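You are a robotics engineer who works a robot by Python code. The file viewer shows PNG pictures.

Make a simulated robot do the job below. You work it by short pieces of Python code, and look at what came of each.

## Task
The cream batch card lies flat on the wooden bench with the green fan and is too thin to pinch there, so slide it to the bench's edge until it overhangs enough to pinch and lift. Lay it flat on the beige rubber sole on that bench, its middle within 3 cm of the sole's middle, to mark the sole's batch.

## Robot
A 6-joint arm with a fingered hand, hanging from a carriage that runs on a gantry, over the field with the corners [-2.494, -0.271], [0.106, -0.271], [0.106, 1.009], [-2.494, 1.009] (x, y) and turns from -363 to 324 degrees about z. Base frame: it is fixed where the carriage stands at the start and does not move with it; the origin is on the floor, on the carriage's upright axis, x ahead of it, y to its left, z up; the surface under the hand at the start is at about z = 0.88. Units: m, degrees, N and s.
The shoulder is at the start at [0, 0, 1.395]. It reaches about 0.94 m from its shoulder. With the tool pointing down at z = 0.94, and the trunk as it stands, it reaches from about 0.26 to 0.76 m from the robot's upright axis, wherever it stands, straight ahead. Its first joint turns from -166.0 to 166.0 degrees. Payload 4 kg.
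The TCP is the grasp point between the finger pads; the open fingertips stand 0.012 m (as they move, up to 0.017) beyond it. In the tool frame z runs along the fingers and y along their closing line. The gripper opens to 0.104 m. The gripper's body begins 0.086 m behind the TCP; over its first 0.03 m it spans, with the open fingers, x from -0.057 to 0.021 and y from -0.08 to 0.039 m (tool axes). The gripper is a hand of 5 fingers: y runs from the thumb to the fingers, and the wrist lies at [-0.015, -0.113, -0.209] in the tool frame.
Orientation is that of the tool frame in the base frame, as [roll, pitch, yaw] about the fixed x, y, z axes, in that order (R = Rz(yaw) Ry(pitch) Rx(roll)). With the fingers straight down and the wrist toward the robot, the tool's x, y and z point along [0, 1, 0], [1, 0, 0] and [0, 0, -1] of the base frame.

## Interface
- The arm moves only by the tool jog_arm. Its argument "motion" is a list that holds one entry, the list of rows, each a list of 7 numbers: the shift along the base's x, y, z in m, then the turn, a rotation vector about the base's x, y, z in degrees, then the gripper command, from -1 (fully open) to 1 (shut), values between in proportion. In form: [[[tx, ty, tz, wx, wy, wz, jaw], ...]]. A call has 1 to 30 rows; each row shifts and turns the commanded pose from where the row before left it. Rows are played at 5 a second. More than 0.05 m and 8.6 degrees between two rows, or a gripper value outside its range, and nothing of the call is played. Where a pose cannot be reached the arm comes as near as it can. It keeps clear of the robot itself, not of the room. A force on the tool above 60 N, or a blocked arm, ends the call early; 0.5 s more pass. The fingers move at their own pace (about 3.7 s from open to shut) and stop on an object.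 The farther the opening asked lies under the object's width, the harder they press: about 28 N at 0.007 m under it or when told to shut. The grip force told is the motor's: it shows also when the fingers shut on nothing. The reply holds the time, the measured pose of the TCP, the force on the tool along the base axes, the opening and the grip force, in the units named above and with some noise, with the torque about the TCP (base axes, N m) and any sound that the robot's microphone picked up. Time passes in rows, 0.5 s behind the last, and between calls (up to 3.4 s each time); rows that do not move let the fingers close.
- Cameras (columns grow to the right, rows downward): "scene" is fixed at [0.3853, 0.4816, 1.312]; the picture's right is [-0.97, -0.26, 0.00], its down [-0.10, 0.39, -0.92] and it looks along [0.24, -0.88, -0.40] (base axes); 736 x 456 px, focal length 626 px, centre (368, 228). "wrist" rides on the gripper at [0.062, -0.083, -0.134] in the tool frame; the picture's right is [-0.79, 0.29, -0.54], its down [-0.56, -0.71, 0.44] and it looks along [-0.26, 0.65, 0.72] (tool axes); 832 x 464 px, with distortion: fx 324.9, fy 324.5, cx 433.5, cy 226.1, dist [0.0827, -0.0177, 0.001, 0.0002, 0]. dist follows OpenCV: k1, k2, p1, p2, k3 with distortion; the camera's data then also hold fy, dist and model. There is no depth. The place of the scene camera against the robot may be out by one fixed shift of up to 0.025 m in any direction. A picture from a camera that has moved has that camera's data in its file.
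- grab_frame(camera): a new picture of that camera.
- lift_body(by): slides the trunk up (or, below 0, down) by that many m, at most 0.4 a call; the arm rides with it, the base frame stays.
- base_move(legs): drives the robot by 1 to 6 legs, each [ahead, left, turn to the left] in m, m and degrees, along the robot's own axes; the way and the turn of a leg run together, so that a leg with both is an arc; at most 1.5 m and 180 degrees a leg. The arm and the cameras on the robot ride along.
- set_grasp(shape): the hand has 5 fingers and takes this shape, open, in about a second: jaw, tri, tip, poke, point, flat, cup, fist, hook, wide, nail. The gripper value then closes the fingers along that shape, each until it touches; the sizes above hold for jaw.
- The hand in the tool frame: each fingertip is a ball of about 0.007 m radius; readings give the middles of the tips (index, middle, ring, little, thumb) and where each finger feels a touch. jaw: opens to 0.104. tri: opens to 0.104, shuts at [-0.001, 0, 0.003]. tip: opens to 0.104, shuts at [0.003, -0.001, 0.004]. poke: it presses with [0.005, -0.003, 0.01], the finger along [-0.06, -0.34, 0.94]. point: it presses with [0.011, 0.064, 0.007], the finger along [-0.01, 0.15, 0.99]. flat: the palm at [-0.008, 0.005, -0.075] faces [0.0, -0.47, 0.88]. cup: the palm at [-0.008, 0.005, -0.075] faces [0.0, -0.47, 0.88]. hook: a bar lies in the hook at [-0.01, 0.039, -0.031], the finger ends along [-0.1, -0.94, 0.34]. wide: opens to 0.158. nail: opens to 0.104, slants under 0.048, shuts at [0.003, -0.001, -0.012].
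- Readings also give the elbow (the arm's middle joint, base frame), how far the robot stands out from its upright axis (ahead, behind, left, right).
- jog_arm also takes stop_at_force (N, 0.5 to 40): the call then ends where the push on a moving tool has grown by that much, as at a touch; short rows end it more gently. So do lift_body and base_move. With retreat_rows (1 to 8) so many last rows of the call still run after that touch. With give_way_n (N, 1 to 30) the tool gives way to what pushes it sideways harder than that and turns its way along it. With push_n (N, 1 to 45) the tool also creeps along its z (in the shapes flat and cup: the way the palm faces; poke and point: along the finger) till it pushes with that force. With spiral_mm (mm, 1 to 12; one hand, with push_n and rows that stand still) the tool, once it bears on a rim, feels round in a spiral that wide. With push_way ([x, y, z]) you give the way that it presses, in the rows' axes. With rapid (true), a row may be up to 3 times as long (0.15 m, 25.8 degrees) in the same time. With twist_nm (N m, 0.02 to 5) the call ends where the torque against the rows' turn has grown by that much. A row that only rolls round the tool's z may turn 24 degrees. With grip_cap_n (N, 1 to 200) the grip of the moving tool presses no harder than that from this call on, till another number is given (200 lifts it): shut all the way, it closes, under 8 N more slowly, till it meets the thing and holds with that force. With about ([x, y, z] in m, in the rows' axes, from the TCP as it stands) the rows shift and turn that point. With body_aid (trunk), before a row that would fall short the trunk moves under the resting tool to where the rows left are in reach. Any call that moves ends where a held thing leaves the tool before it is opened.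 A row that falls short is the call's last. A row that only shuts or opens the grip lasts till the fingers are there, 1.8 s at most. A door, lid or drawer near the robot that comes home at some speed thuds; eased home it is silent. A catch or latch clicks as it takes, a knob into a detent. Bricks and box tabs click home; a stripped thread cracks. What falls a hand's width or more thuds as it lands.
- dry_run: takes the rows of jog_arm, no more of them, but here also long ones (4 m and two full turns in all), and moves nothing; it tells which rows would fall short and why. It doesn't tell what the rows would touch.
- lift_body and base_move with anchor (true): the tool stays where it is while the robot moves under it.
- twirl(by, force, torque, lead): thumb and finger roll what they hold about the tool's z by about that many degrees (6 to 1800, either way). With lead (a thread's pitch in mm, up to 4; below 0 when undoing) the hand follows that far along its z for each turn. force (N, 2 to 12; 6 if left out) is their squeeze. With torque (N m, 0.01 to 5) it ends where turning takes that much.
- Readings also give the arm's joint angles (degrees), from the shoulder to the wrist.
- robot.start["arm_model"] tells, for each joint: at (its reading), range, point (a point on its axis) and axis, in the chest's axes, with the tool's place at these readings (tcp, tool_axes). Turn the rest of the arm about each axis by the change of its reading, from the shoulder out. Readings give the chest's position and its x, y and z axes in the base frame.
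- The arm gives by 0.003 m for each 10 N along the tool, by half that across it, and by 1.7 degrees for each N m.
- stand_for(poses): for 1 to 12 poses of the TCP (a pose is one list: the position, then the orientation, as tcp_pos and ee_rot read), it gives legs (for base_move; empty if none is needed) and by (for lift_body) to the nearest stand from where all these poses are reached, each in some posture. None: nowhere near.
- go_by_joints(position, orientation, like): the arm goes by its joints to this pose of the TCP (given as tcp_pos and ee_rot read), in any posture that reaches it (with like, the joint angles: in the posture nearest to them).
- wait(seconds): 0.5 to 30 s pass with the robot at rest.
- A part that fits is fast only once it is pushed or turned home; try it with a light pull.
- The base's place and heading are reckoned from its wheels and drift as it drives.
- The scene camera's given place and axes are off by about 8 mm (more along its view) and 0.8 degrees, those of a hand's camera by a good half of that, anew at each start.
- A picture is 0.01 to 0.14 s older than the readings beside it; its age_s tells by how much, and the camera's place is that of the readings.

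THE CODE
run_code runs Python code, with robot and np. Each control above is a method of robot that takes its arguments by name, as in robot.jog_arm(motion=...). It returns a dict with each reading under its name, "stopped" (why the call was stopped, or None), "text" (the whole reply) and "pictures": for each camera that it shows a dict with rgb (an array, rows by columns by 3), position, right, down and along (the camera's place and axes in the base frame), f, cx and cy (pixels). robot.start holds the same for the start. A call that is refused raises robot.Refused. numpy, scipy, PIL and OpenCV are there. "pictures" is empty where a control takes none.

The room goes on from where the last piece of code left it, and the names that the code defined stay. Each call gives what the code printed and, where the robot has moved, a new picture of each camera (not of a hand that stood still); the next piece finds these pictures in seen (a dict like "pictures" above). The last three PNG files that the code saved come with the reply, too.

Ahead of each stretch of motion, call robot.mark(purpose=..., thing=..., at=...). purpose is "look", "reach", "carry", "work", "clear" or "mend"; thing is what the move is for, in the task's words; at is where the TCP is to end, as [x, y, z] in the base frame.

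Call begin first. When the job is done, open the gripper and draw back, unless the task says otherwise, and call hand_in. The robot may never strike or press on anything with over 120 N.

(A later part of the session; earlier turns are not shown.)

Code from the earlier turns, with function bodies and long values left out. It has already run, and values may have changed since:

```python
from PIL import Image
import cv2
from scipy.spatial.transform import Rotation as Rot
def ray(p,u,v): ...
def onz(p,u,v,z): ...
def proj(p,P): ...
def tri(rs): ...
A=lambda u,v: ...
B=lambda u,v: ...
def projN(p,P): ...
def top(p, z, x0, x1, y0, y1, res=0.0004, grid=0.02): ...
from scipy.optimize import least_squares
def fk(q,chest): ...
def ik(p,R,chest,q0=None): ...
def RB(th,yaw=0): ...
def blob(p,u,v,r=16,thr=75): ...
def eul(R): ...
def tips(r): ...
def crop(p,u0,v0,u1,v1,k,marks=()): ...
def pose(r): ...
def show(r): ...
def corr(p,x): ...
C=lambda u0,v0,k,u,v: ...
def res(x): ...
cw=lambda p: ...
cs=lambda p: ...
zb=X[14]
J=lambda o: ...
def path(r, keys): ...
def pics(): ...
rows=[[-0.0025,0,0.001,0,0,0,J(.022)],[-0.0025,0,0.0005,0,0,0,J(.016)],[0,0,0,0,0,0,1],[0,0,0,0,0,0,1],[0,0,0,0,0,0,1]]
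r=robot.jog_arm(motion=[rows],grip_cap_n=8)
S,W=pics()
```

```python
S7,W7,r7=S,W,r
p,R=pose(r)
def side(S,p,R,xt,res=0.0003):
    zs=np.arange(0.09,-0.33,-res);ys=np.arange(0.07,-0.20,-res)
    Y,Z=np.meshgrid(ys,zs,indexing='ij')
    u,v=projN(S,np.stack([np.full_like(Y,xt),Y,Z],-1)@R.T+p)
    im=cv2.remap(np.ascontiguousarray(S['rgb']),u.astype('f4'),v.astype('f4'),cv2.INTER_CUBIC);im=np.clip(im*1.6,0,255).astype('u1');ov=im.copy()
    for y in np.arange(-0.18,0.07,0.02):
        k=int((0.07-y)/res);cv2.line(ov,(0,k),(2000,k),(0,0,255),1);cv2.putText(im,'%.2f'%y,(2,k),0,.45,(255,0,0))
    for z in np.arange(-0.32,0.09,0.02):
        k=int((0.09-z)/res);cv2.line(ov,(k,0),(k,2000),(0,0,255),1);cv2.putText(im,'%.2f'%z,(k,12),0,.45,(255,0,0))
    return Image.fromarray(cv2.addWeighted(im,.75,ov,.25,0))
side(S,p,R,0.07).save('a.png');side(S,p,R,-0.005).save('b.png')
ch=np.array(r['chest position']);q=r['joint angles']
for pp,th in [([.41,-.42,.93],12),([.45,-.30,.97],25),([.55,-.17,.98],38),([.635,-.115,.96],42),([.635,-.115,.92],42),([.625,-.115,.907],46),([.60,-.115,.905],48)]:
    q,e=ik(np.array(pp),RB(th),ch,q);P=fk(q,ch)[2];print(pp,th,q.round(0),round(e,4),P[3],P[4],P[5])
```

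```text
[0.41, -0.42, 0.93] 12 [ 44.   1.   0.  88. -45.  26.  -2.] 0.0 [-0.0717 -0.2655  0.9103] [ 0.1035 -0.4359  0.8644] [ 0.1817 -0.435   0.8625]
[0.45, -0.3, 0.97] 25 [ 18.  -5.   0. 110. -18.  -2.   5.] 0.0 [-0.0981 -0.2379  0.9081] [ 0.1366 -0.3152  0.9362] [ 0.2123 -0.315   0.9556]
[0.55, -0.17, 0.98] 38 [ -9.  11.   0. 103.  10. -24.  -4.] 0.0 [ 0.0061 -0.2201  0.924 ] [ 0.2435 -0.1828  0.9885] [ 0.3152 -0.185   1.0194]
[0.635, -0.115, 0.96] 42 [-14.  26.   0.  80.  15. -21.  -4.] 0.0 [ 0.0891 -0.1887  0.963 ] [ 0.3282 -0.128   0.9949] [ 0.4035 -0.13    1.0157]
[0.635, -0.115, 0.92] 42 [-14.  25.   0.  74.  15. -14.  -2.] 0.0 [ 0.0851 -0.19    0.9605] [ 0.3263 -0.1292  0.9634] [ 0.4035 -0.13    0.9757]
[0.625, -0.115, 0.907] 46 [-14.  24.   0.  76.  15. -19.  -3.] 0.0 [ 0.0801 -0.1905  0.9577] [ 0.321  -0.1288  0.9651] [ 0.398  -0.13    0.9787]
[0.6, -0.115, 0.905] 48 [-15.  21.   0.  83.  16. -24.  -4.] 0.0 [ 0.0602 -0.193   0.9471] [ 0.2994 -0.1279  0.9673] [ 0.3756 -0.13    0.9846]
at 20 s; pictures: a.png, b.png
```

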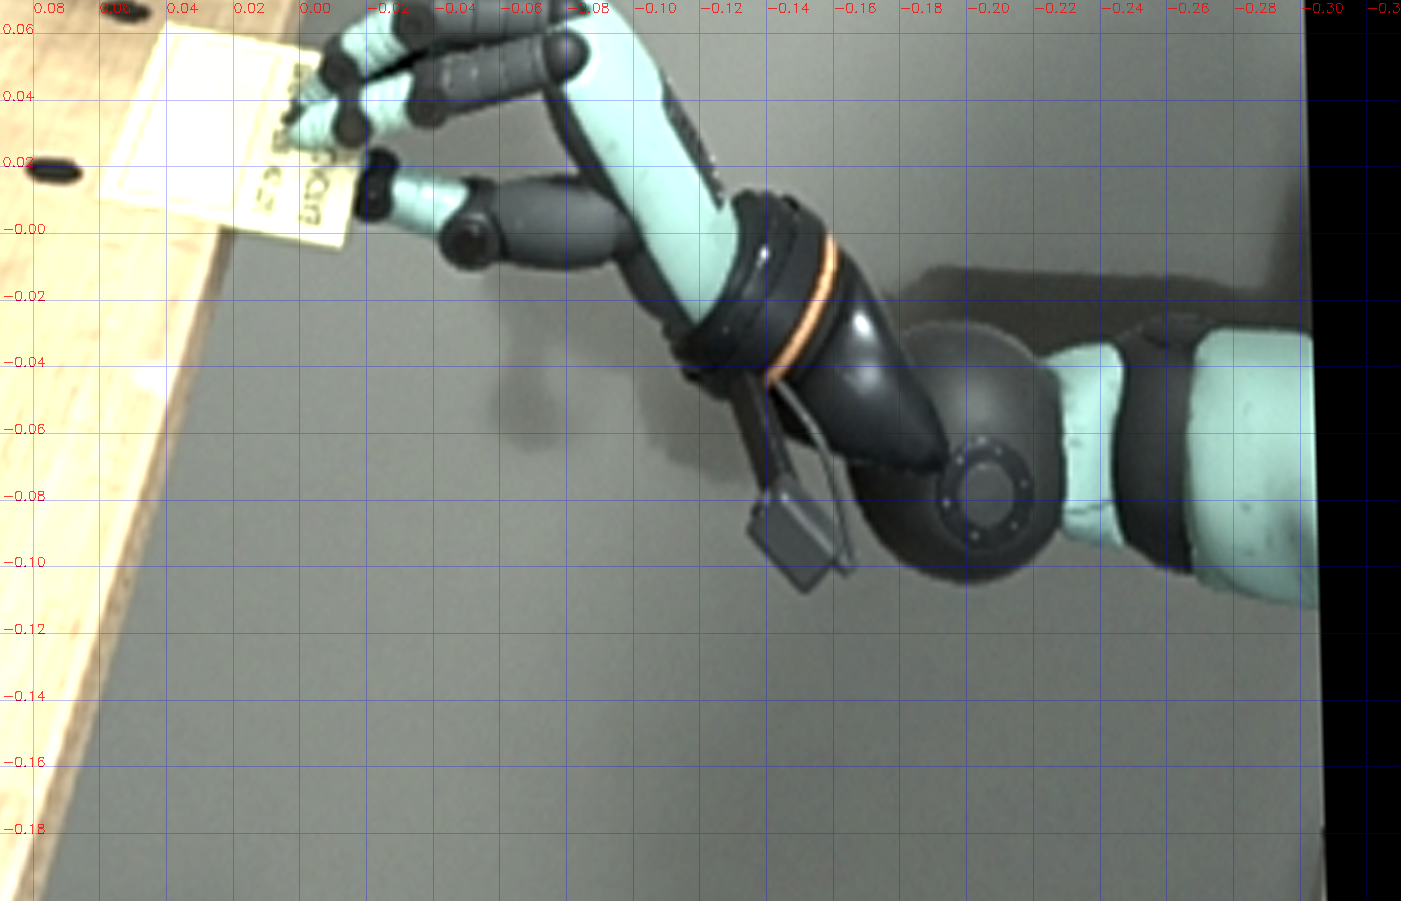

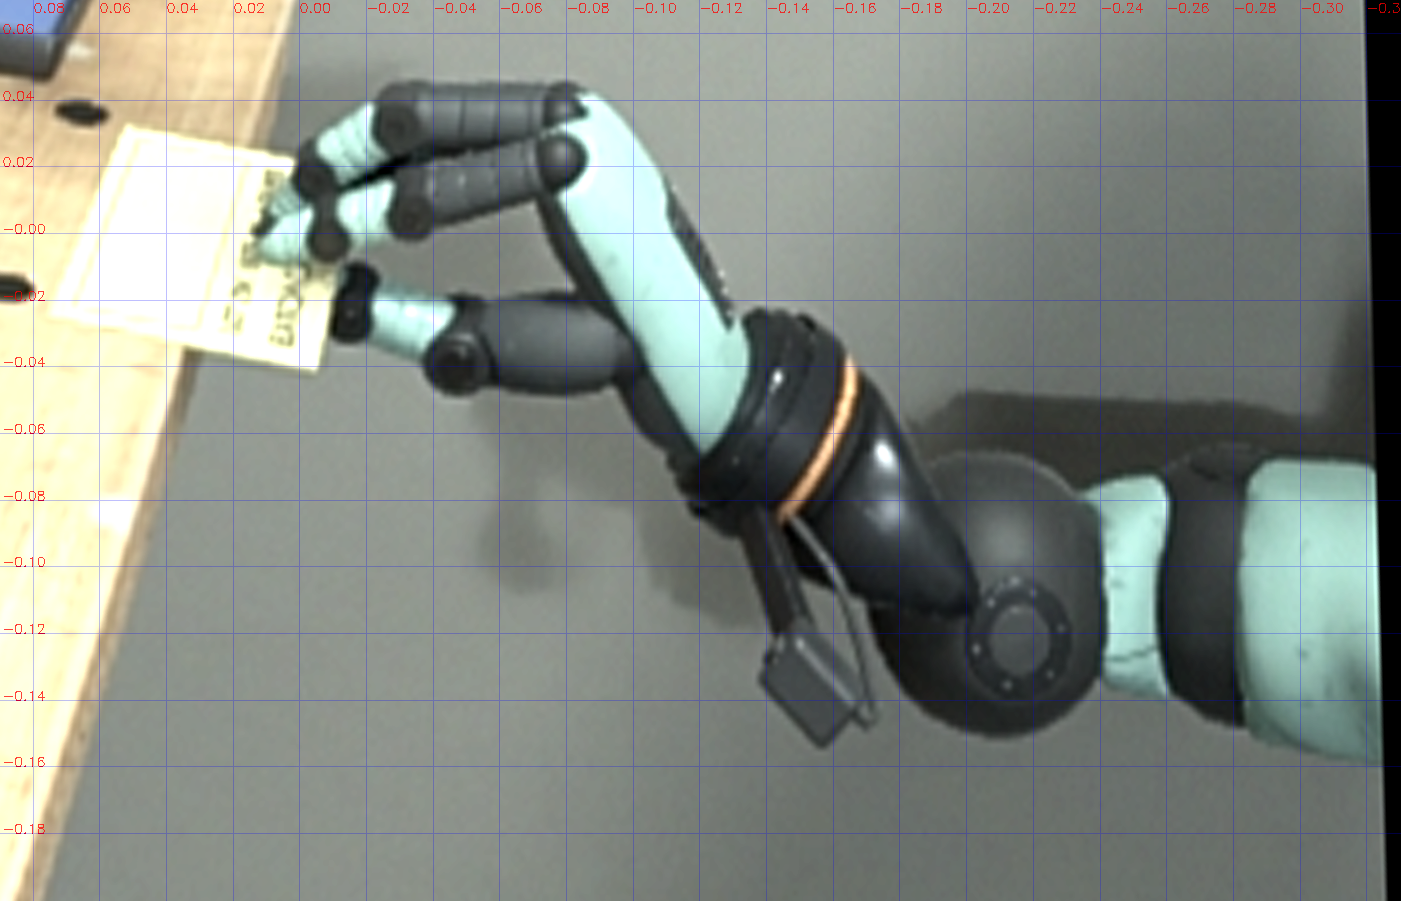

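```python
p,_=pose(r)
rows=path(r,[(0,*p,10.5,0.7,1),(4,0.417,-0.419,0.918,11,0.7,1),(11,0.495,-0.305,0.972,26,0.5,1),(18,0.612,-0.140,0.974,41,0.3,1),(22,0.637,-0.1155,0.952,44,0.3,1)])
d=robot.dry_run(motion=[rows]);print(d['text'])
if 'every row' in d['text']:
    robot.mark(purpose='carry',thing='cream batch card',at=[0.637,-0.1155,0.952])
    r=robot.jog_arm(motion=[rows]);show(r);print(tips(r))
    S,W=pics()
    crop(S,220,230,420,410,6,tips(r)).save('b.png');crop(W,240,140,560,440,4,tips(r)).save('c.png')
```

```text
every row is in reach
fingertips at the last pose, as now bent (base frame): [[0.642, -0.109, 0.951], [0.642, -0.125, 0.951], [0.64, -0.141, 0.953], [0.63, -0.158, 0.961], [0.633, -0.115, 0.943]]
time: 25.1
tcp_pos: [0.6364, -0.1146, 0.9513]
ee_rot: [133.9, 0.3, 90.5]
contact_force: [0.0, -0.3, 0.0]
moment: [-0.03, 0.02, 0.0]
opening: 0.0001
grip_force: 7.9
fingertips: [[0.0059, 0.0038, 0.0046], [-0.0092, 0.0029, 0.0037], [-0.0257, 0.0004, 0.0003], [-0.0427, 0.0014, -0.0127], [-0.0008, -0.0082, 0.0032]]
touch: [[0.006, -0.0004, 0.0041], [-0.009, -0.003, 0.0027], [-0.0251, -0.005, 0.0001], -, [-0.0006, -0.0035, 0.0028]]
joint angles: [-13.9, 26.1, 0.0, 79.5, 14.4, -22.0, -4.1]
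joints allow a turn about the tool's z of: [90.0, -170.0]
[[ 0.6423 -0.1087  0.9508]
 [ 0.6412 -0.1238  0.9509]
 [ 0.6371 -0.1403  0.9515]
 [ 0.6286 -0.1573  0.9613]
 [ 0.633  -0.1155  0.9432]]
at 25 s; pictures: scene, wrist, b.png, c.png
```

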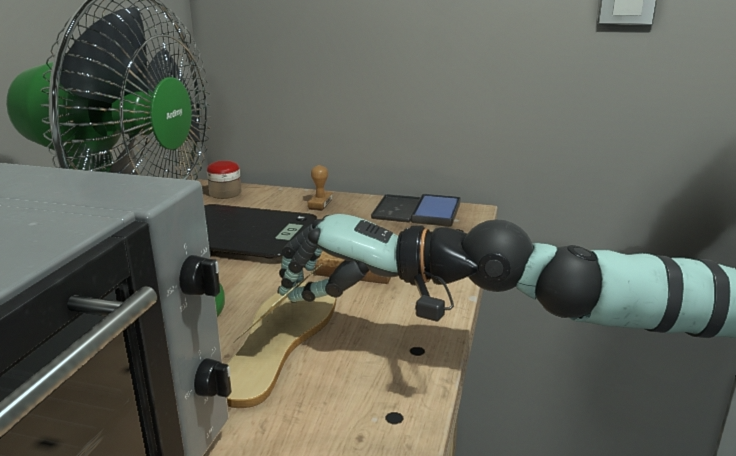

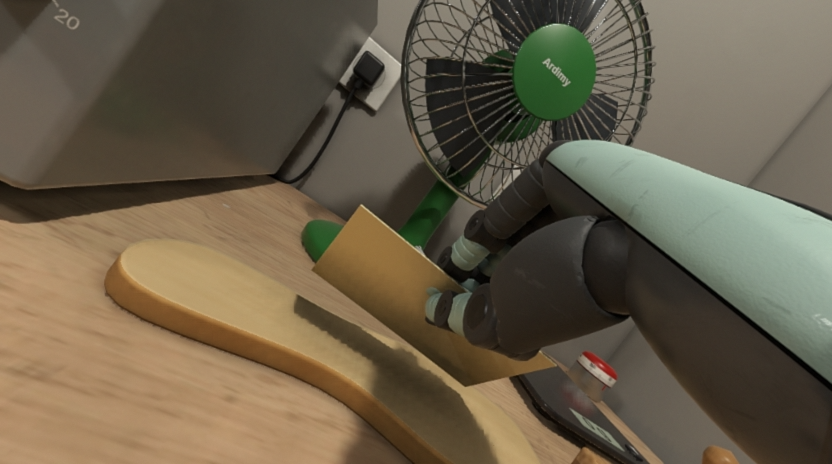

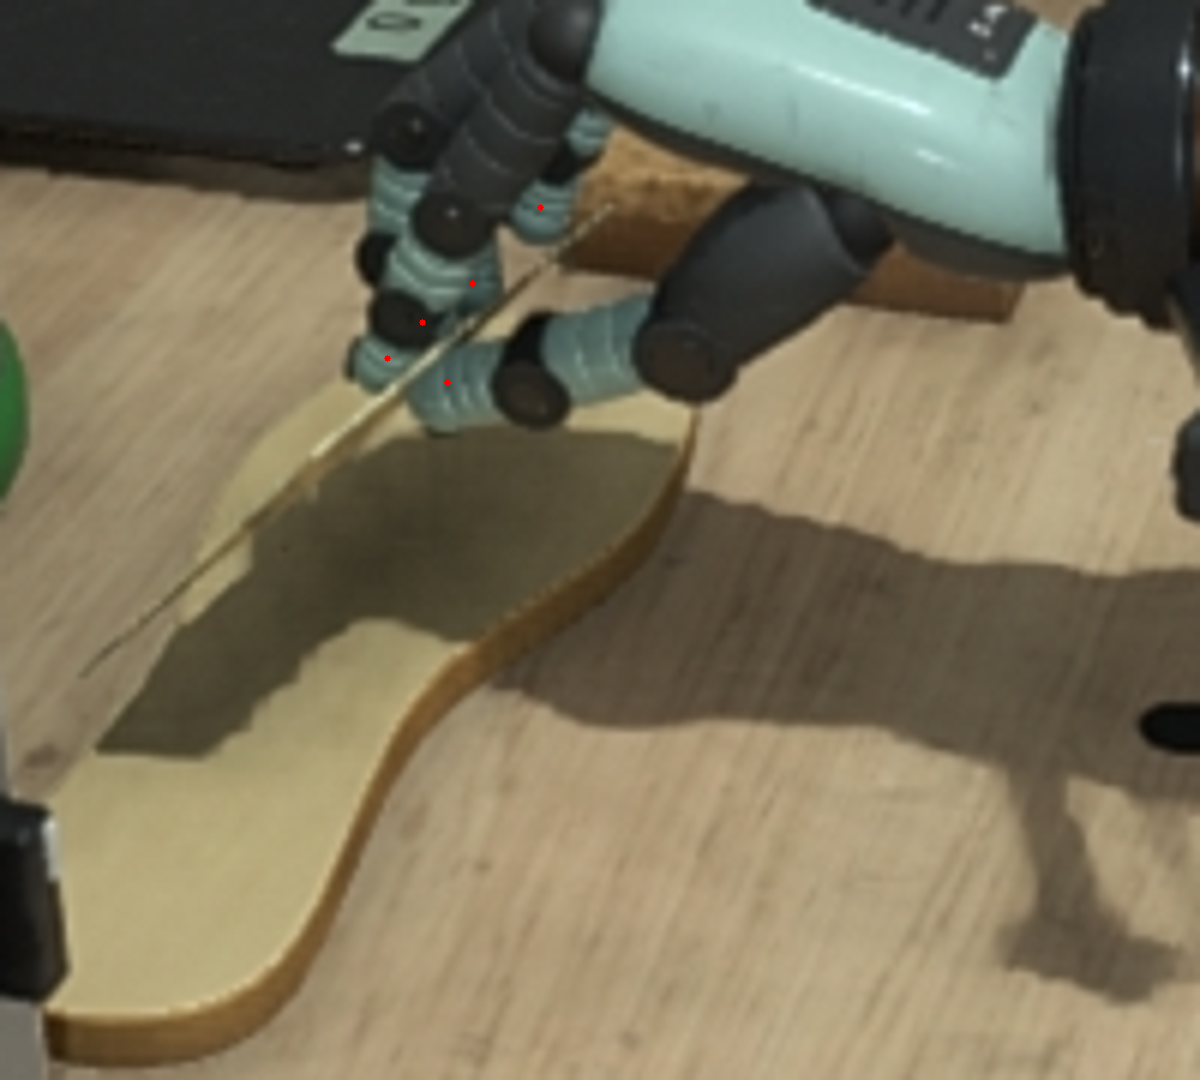

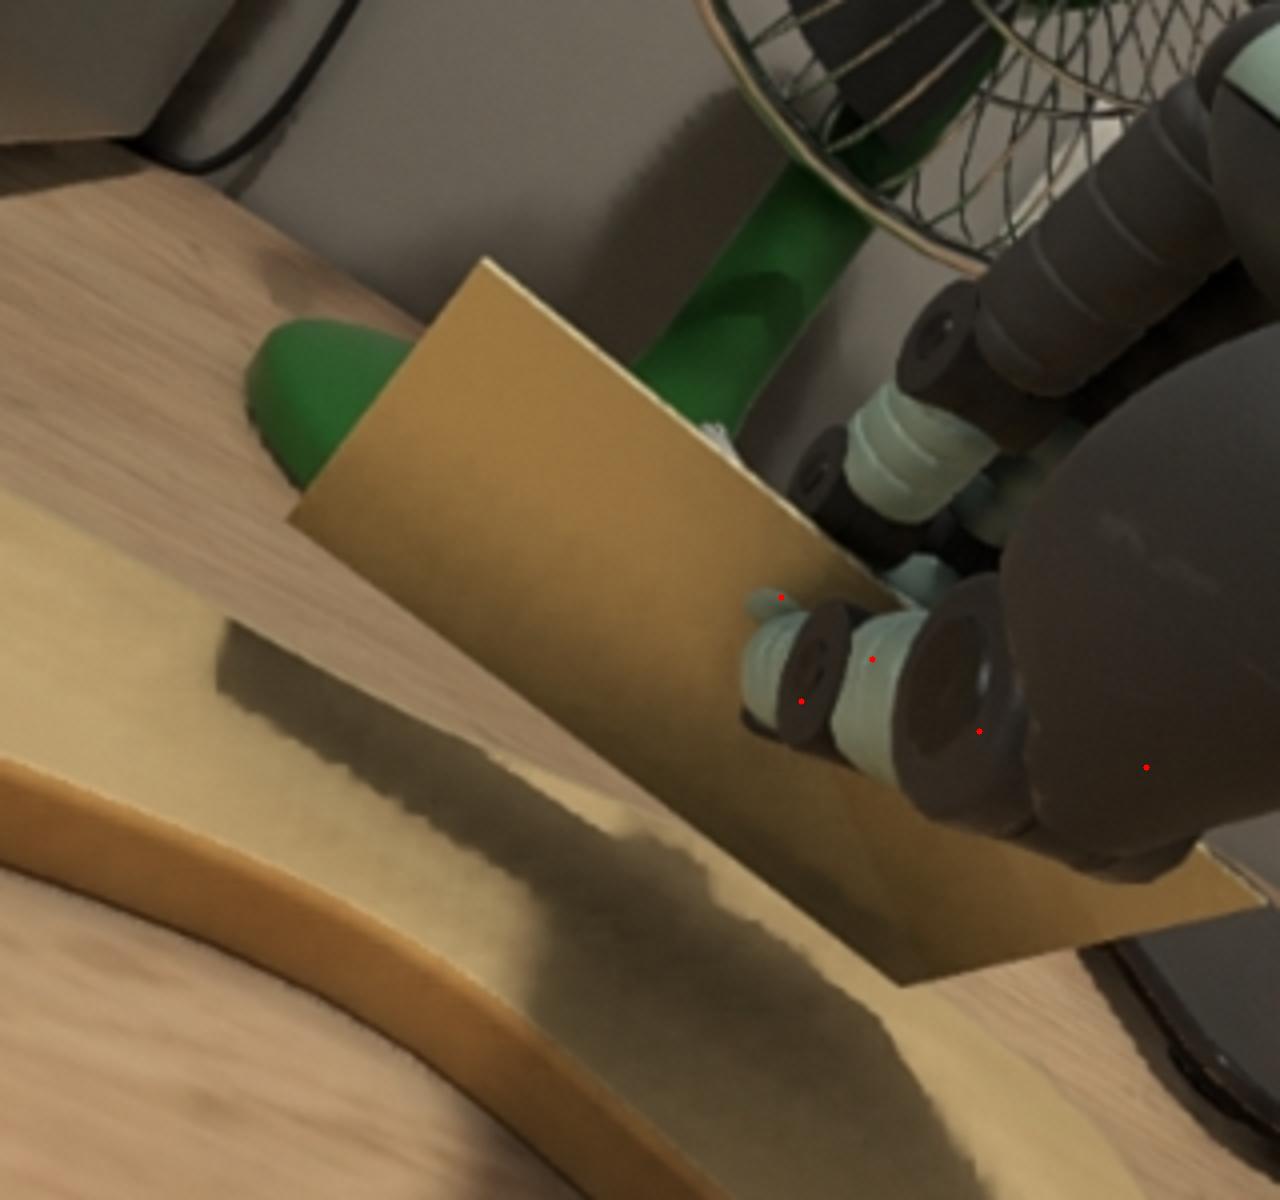

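```python
S8,W8,r8=S,W,r
CL=np.array([[-.038,.0635,0],[.038,.0635,0],[.038,-.0635,0],[-.038,-.0635,0]])
def fitcard(obs,x0):
    def f(x):
        P=x[:3]+Rot.from_euler('xyz',x[3:6]).apply(CL*x[6]);o=[]
        for cam,i,uv in obs:o+=list(proj(cam,P[i])-uv)
        return np.r_[o,(x[6]-1)/.01]
    g=least_squares(f,np.r_[x0,1],x_scale=.01);x=g.x
    P=x[:3]+Rot.from_euler('xyz',x[3:6]).apply(CL*x[6]);print(x[:3],np.degrees(x[3:6]),x[6],g.fun.round(1));print(P);return P
obs=[(W,i,C(240,140,4,*uv)) for i,uv in enumerate([(484,256),(287,519),(901,988),(1270,902)])]+[(S,1,C(220,230,6,80,680)),(S,3,C(220,230,6,615,203)),(S,0,C(220,230,6,313,456))]
PC=fitcard(obs,[.655,-.114,.93,0,.7,0])
```

```text
[ 0.6515 -0.1141  0.9341] [ 6.3158 47.2974 -0.664 ] 0.9906420772033435 [-1.4  0.5 -1.3  0.3  0.   0.4 -0.3  0.5 -0.3 -3.1 -0.6 -2.2  0.1 -2.6 -0.9]
[[ 0.6318 -0.0514  0.9665]
 [ 0.6828 -0.0519  0.9112]
 [ 0.6712 -0.1769  0.9018]
 [ 0.6202 -0.1763  0.9571]]
at 25 s; pictures: none, as the robot has not moved
```

```python
p,R=pose(r)
e=PC[1]-PC[2];e/=np.linalg.norm(e)
rv=np.cross(e,[0,1,0]);Q=Rot.from_rotvec(rv);print(np.degrees(rv))
far=p+Q.apply((PC[1]+PC[2])/2-p)
sh=np.array([0.689,-0.114,0.890])-far;print(sh,p+sh)
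w=np.array([.1,.22,.26,.22,.13,.07])
rows=[[float(x) for x in np.r_[sh*k,np.degrees(rv)*k,1]] for k in w]
robot.mark(purpose='carry',thing='cream batch card',at=[float(x) for x in p+sh])
r=robot.jog_arm(motion=[rows],stop_at_force=3);show(r);print(tips(r))
S,W=pics()
crop(S,220,230,420,410,6,tips(r)).save('b.png');crop(W,240,140,560,440,4,tips(r)).save('c.png')
```

```text
[-4.2747  0.      5.2917]
[ 0.012   0.     -0.0164] [ 0.6484 -0.1146  0.9349]
time: 26.6
tcp_pos: [0.6493, -0.1145, 0.9352]
ee_rot: [133.9, 4.1, 95.5]
contact_force: [-0.5, -0.9, 1.2]
moment: [0.02, -0.01, 0.02]
opening: 0.0001
grip_force: 7.7
fingertips: [[0.0059, 0.0038, 0.0046], [-0.0092, 0.0029, 0.0037], [-0.0264, -0.0005, -0.0002], [-0.0427, 0.0014, -0.0127], [-0.0008, -0.0082, 0.0032]]
touch: [[0.0057, -0.0007, 0.0049], [-0.0091, -0.0029, 0.0038], [-0.0254, -0.0044, 0.0], -, [-0.0003, -0.0031, 0.0025]]
joint angles: [-10.5, 27.2, 0.0, 75.0, 5.7, -19.1, -5.3]
joints allow a turn about the tool's z of: [90.0, -130.0]
[[ 0.6547 -0.1081  0.9343]
 [ 0.6548 -0.1232  0.9354]
 [ 0.6513 -0.1408  0.9369]
 [ 0.6452 -0.157   0.948 ]
 [ 0.6461 -0.1162  0.9272]]
at 27 s; pictures: scene, wrist, b.png, c.png
```

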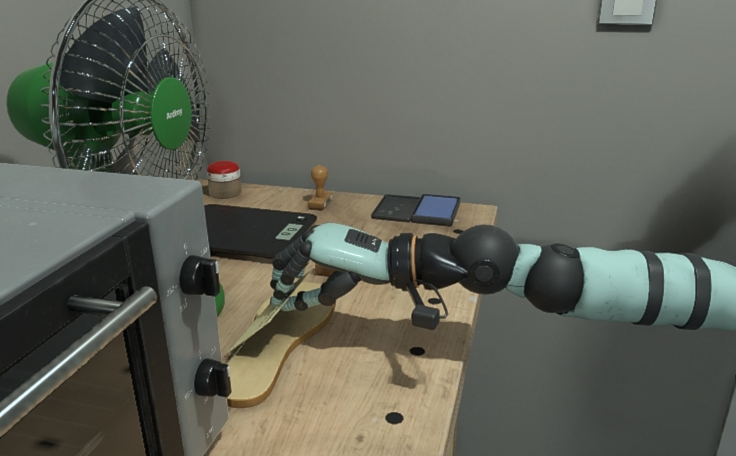

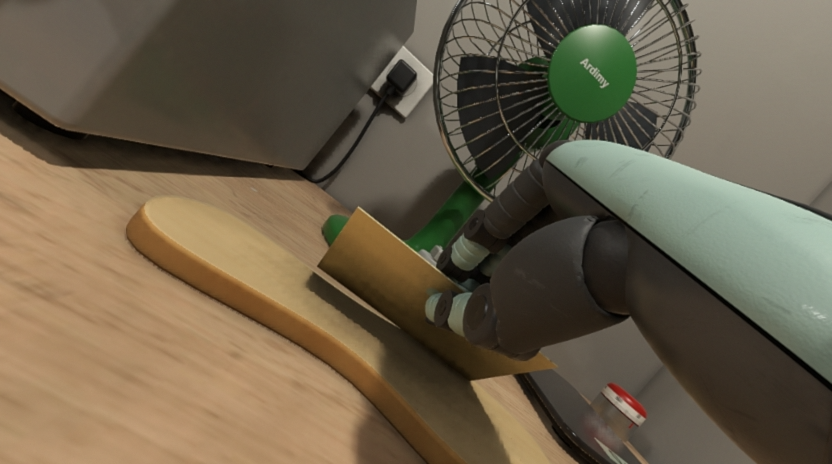

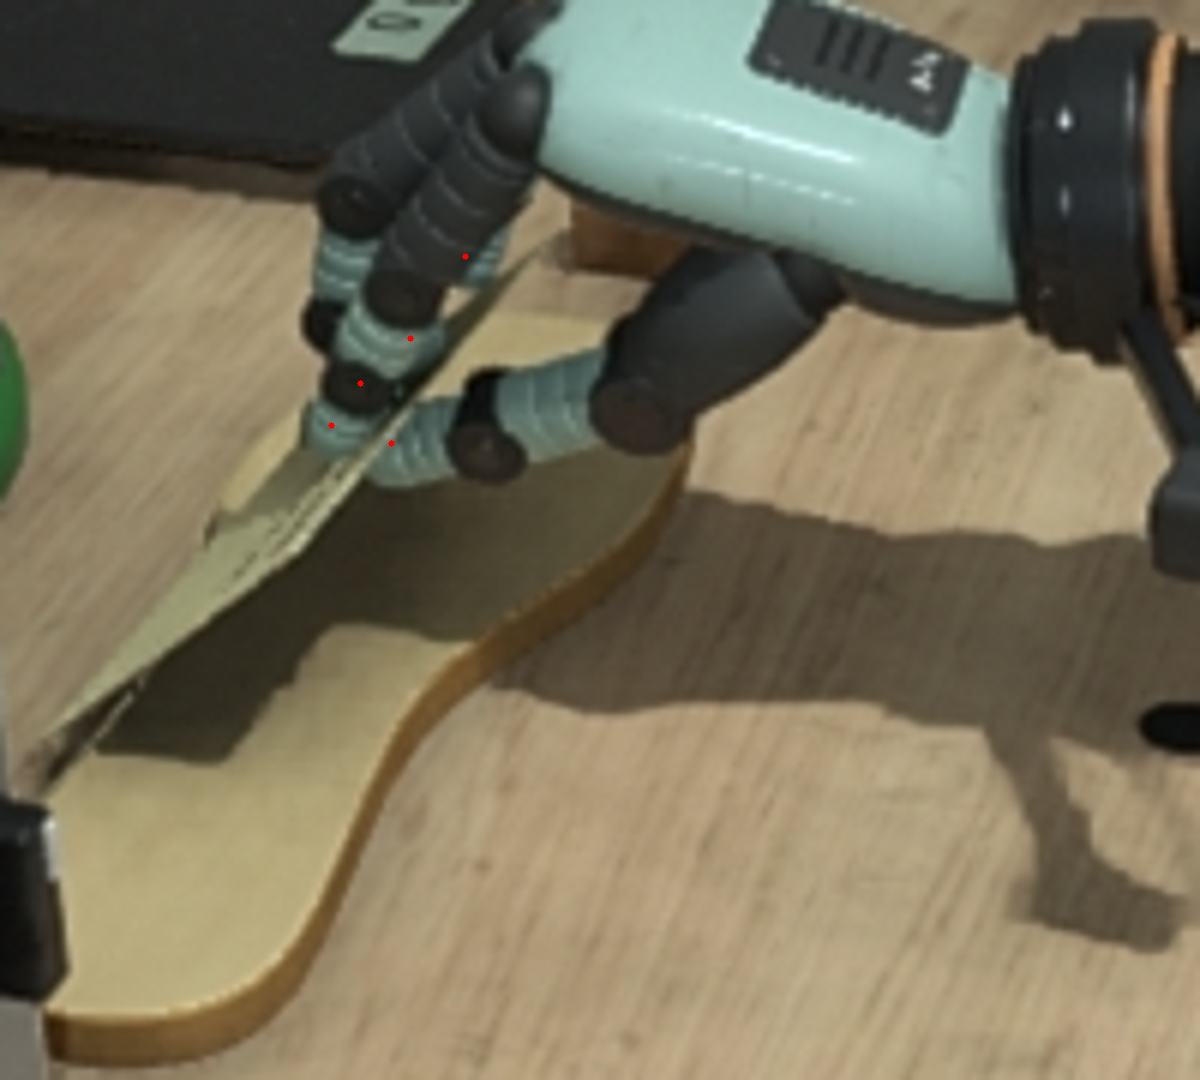

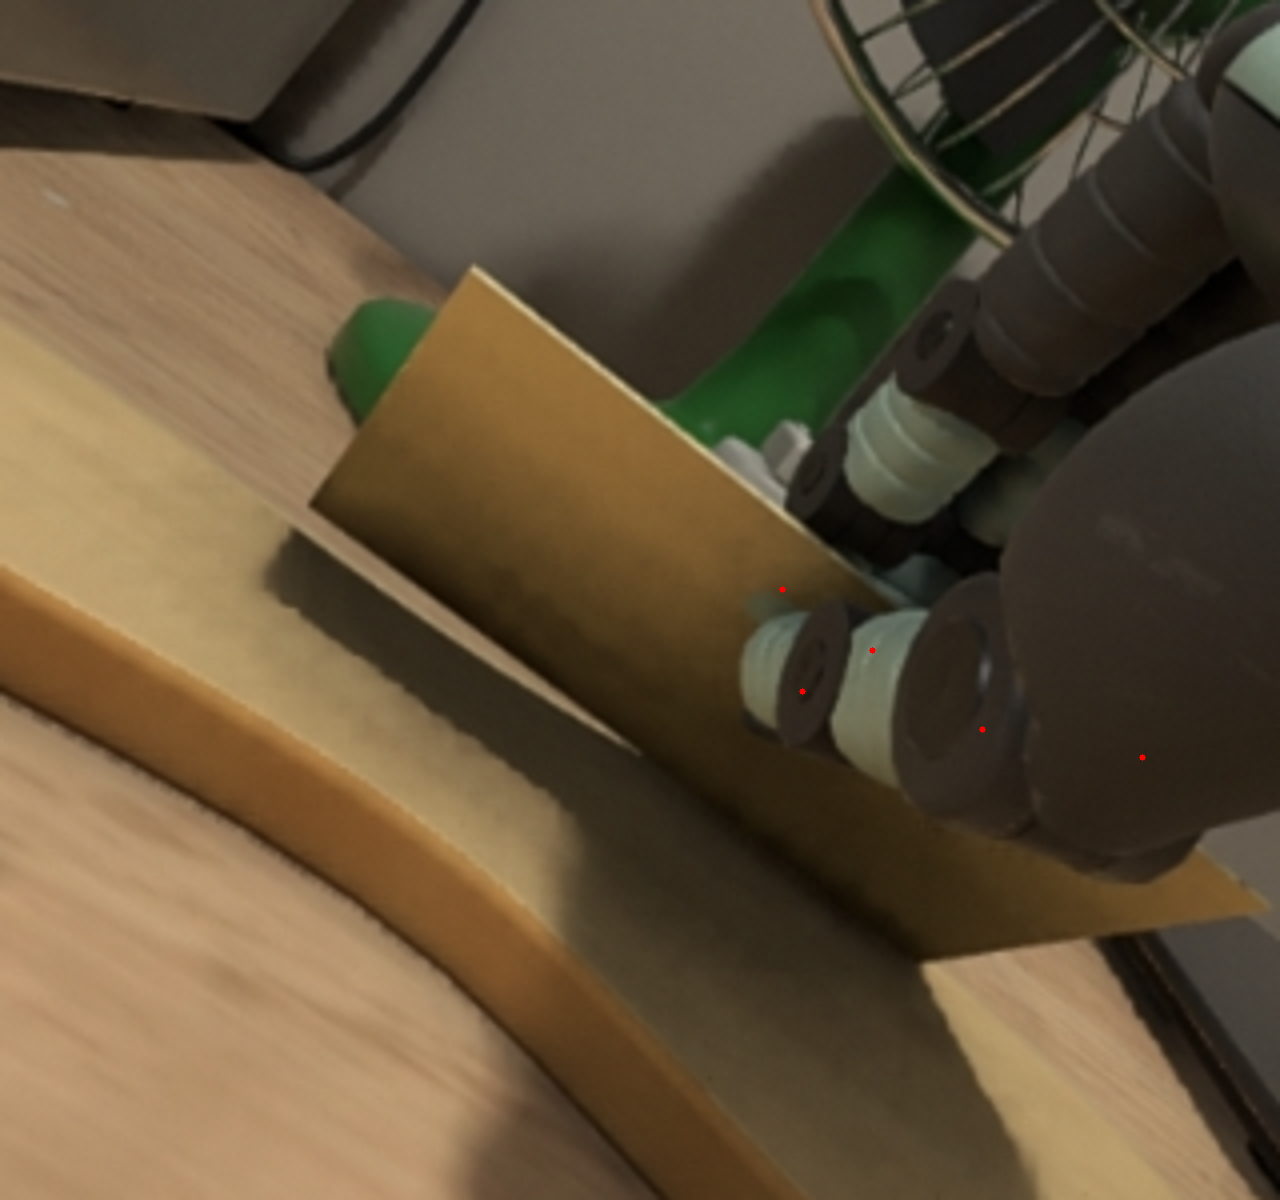

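```python
S9,W9,r9=S,W,r
obs=[(W,i,C(240,140,4,*uv)) for i,uv in enumerate([(473,265),(308,503),(922,962),(1273,908)])]+[(S,1,C(220,230,6,48,735)),(S,3,C(220,230,6,545,248)),(S,0,C(220,230,6,300,550)),(S,2,C(220,230,6,218,520))]
PC=fitcard(obs,[.665,-.114,.92,0,.7,0])
print(onz(S,*C(220,230,6,218,520),.8905))
Image.fromarray(top(S,0.8905,0.56,0.76,-0.28,0.04,res=0.00025,grid=0.01)).save('c.png')
```

```text
[ 0.6668 -0.1152  0.9174] [ 1.3185 42.8552  2.3355] 1.0104827316130396 [  1.8   1.6  -3.6  -1.2  -5.6  -0.9  -2.5   2.1  -2.9   1.5  -2.7  -2.5  -0.7  -1.6  12.3 -16.7   1. ]
[[ 0.6371 -0.0522  0.9446]
 [ 0.6934 -0.0499  0.8923]
 [ 0.6966 -0.1781  0.8902]
 [ 0.6403 -0.1804  0.9424]]
[ 0.6945 -0.1352  0.8905]
at 27 s; pictures: c.png
```

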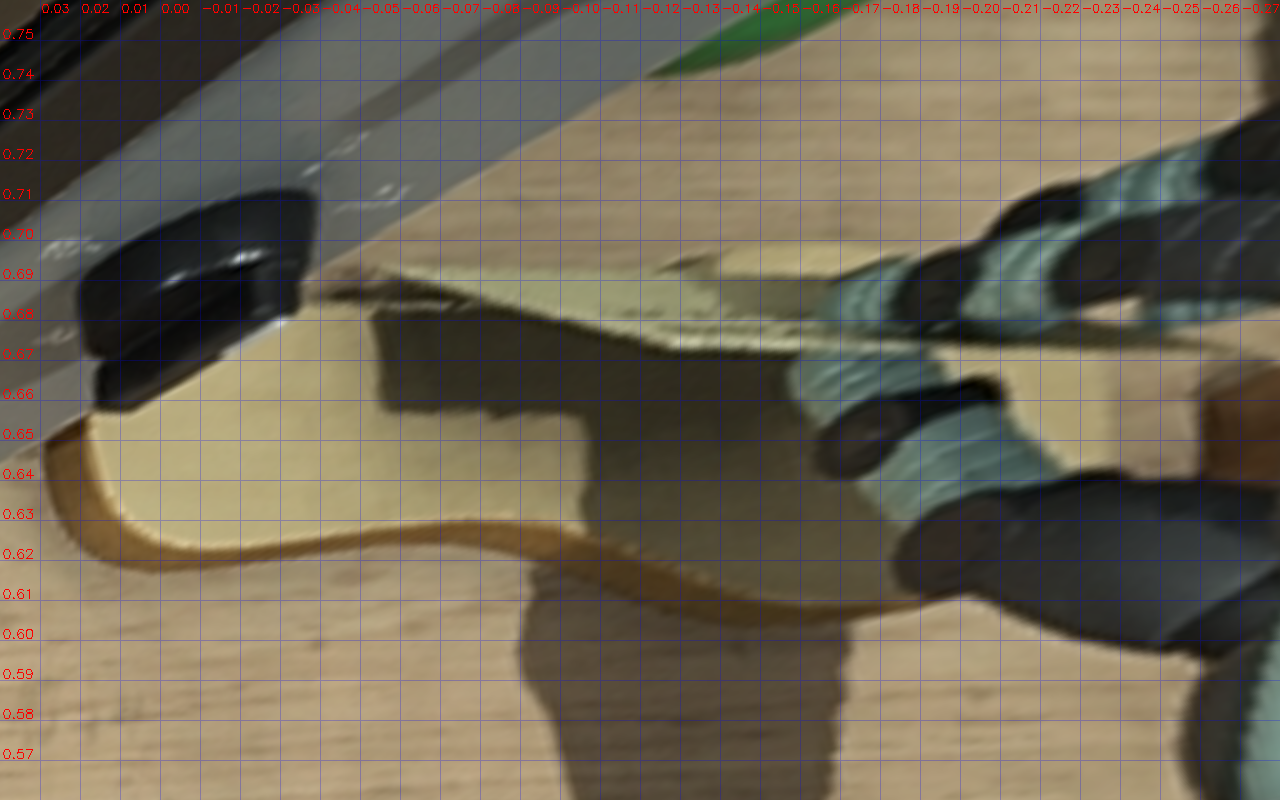

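```python
p,R=pose(r)
rows=path(r,[(0,*p,44,5.5,1),(3,0.640,p[1],0.929,44.5,5.5,1),(11,0.636,p[1],0.9185,62,5.5,J(.04)),(17,0.612,p[1],0.9125,64,5.5,J(.04))])
for i,o in zip(range(3,11),[.012,.014,.018,.023,.028,.033,.037,.04]): rows[i][6]=J(o)
d=robot.dry_run(motion=[rows]);print(d['text'])
if 'every row' in d['text']:
    robot.mark(purpose='carry',thing='cream batch card',at=[0.612,float(p[1]),0.9125])
    r=robot.jog_arm(motion=[rows]);show(r);print(tips(r))
    S,W=pics()
    crop(S,220,230,420,410,6,tips(r)).save('b.png')
    Image.fromarray(top(S,0.8905,0.56,0.76,-0.28,0.04,res=0.00025,grid=0.01)).save('c.png')
```

```text
every row is in reach
fingertips at the last pose, as now bent (base frame): [[0.616, -0.108, 0.911], [0.617, -0.124, 0.911], [0.614, -0.141, 0.913], [0.612, -0.158, 0.924], [0.606, -0.115, 0.907]]
time: 30.3
tcp_pos: [0.6109, -0.1152, 0.9147]
ee_rot: [154.0, 0.0, 96.0]
contact_force: [-1.2, 0.8, -0.1]
moment: [0.02, -0.07, 0.02]
opening: 0.0406
grip_force: 0.0
fingertips: [[0.0078, 0.0272, 0.004], [-0.0106, 0.027, 0.0037], [-0.028, 0.0267, -0.0003], [-0.0489, 0.0284, -0.0123], [-0.0002, -0.0278, 0.0033]]
joint angles: [-10.4, 28.5, 0.0, 82.2, 6.0, -47.6, -2.3]
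joints allow a turn about the tool's z of: [80.0, -80.0]
[[ 0.6361 -0.1047  0.923 ]
 [ 0.6378 -0.123   0.9232]
 [ 0.6376 -0.1406  0.9267]
 [ 0.636  -0.1617  0.9382]
 [ 0.5875 -0.1179  0.8995]]
at 30 s; pictures: scene, wrist, b.png, c.png
```

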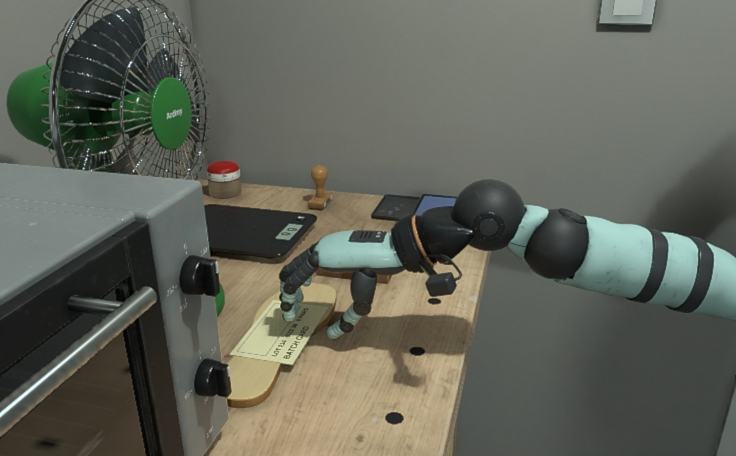

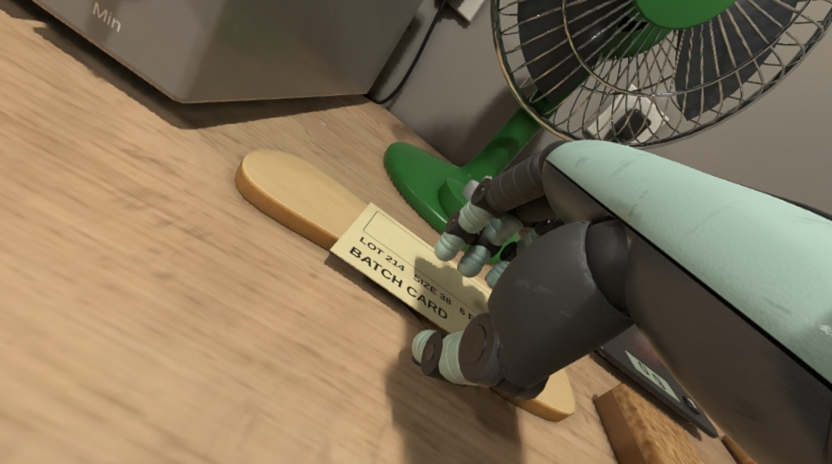

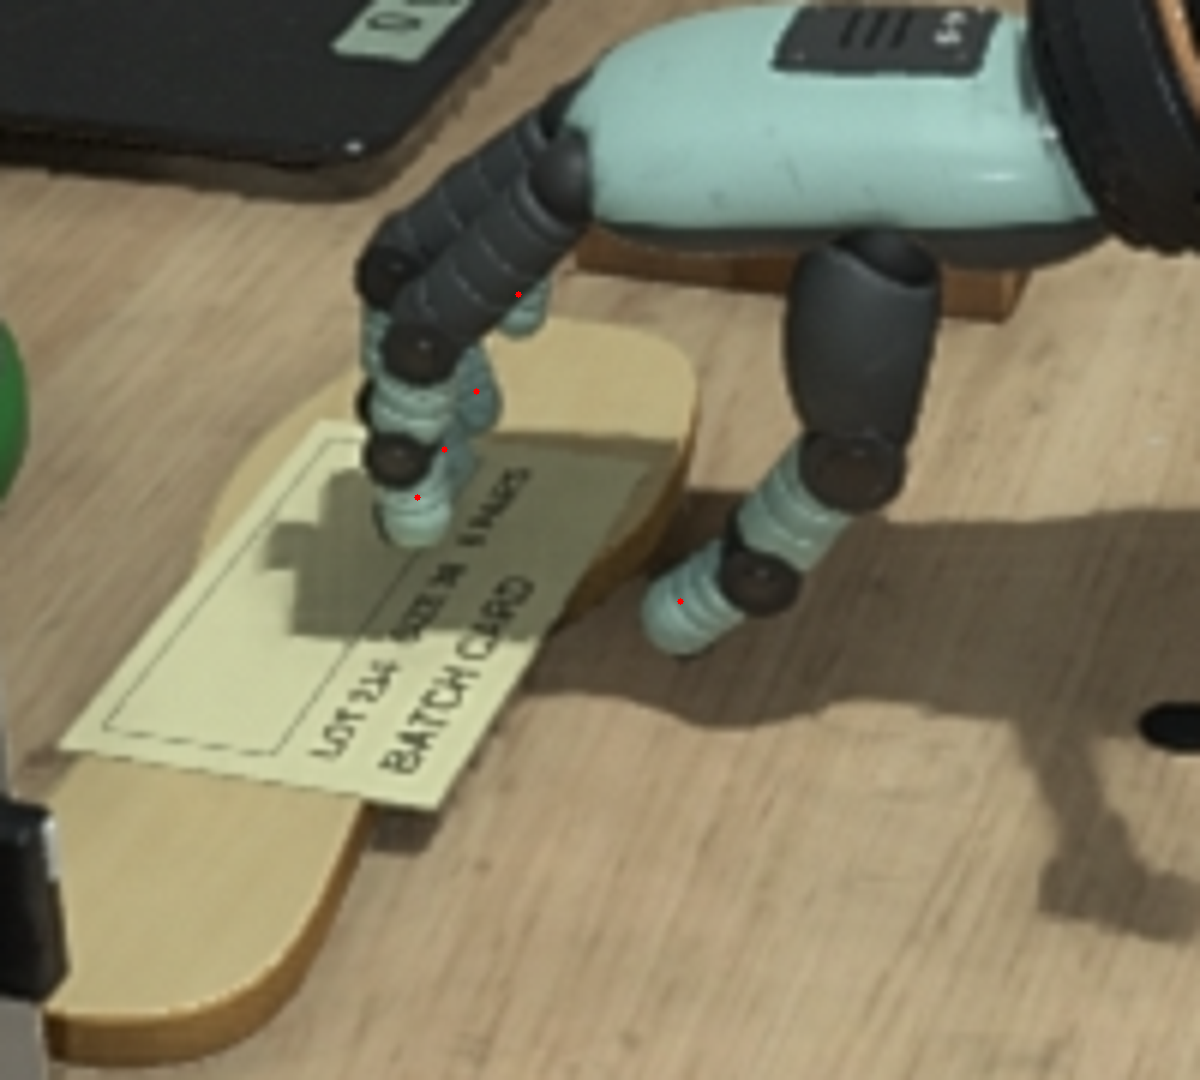

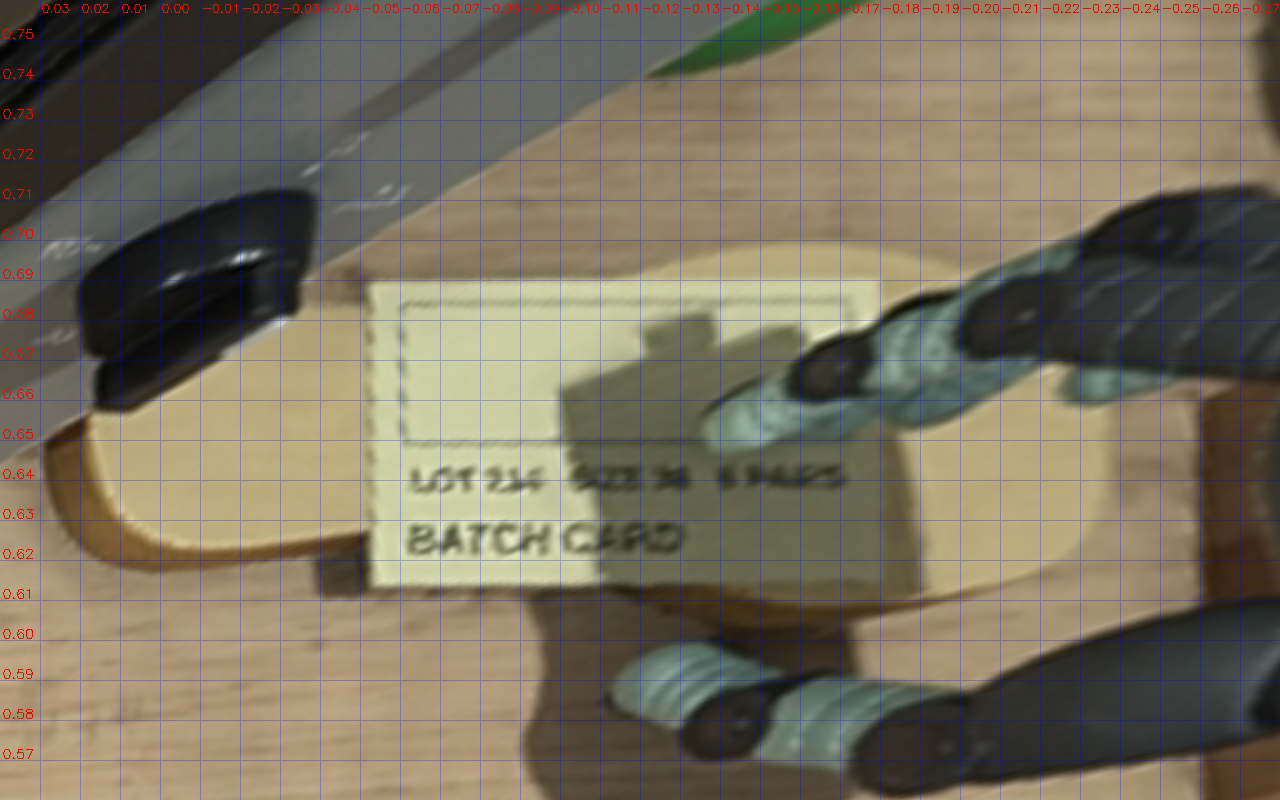

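```python
p,R=pose(r)
rows=path(r,[(0,*p,64,6,J(.04)),(3,0.595,p[1],0.945,63,5,J(.052)),(11,0.49,-0.125,1.03,55,0,-1)])
d=robot.dry_run(motion=[rows]);print(d['text'])
if 'every row' in d['text']:
    robot.mark(purpose='clear',thing='cream batch card',at=[0.49,-0.125,1.03])
    r=robot.jog_arm(motion=[rows]);show(r)
    S,W=pics()
    Image.fromarray(top(W,0.8905,0.56,0.76,-0.28,0.04,res=0.00025,grid=0.01)).save('b.png')
    Image.fromarray(top(S,0.8905,0.56,0.76,-0.28,0.04,res=0.00025,grid=0.01)).save('c.png')
```

```text
every row is in reach
fingertips at the last pose, as now bent (base frame): [[0.515, -0.117, 1.04], [0.515, -0.135, 1.04], [0.513, -0.153, 1.044], [0.507, -0.174, 1.054], [0.47, -0.125, 1.01]]
time: 33.0
tcp_pos: [0.4906, -0.1238, 1.029]
ee_rot: [145.1, 0.2, 89.9]
contact_force: [0.2, -0.3, -0.1]
moment: [0.02, -0.01, -0.03]
opening: 0.0932
grip_force: 0.0
fingertips: [[0.0101, 0.0533, 0.0043], [-0.0105, 0.0546, 0.0038], [-0.0315, 0.0526, -0.0004], [-0.0537, 0.0496, -0.0155], [-0.0006, -0.0549, 0.0029]]
joint angles: [-22.5, 18.4, 0.0, 118.5, 44.4, -58.6, -32.8]
joints allow a turn about the tool's z of: [30.0, 0.0]
at 33 s; pictures: scene, wrist, b.png, c.png
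```

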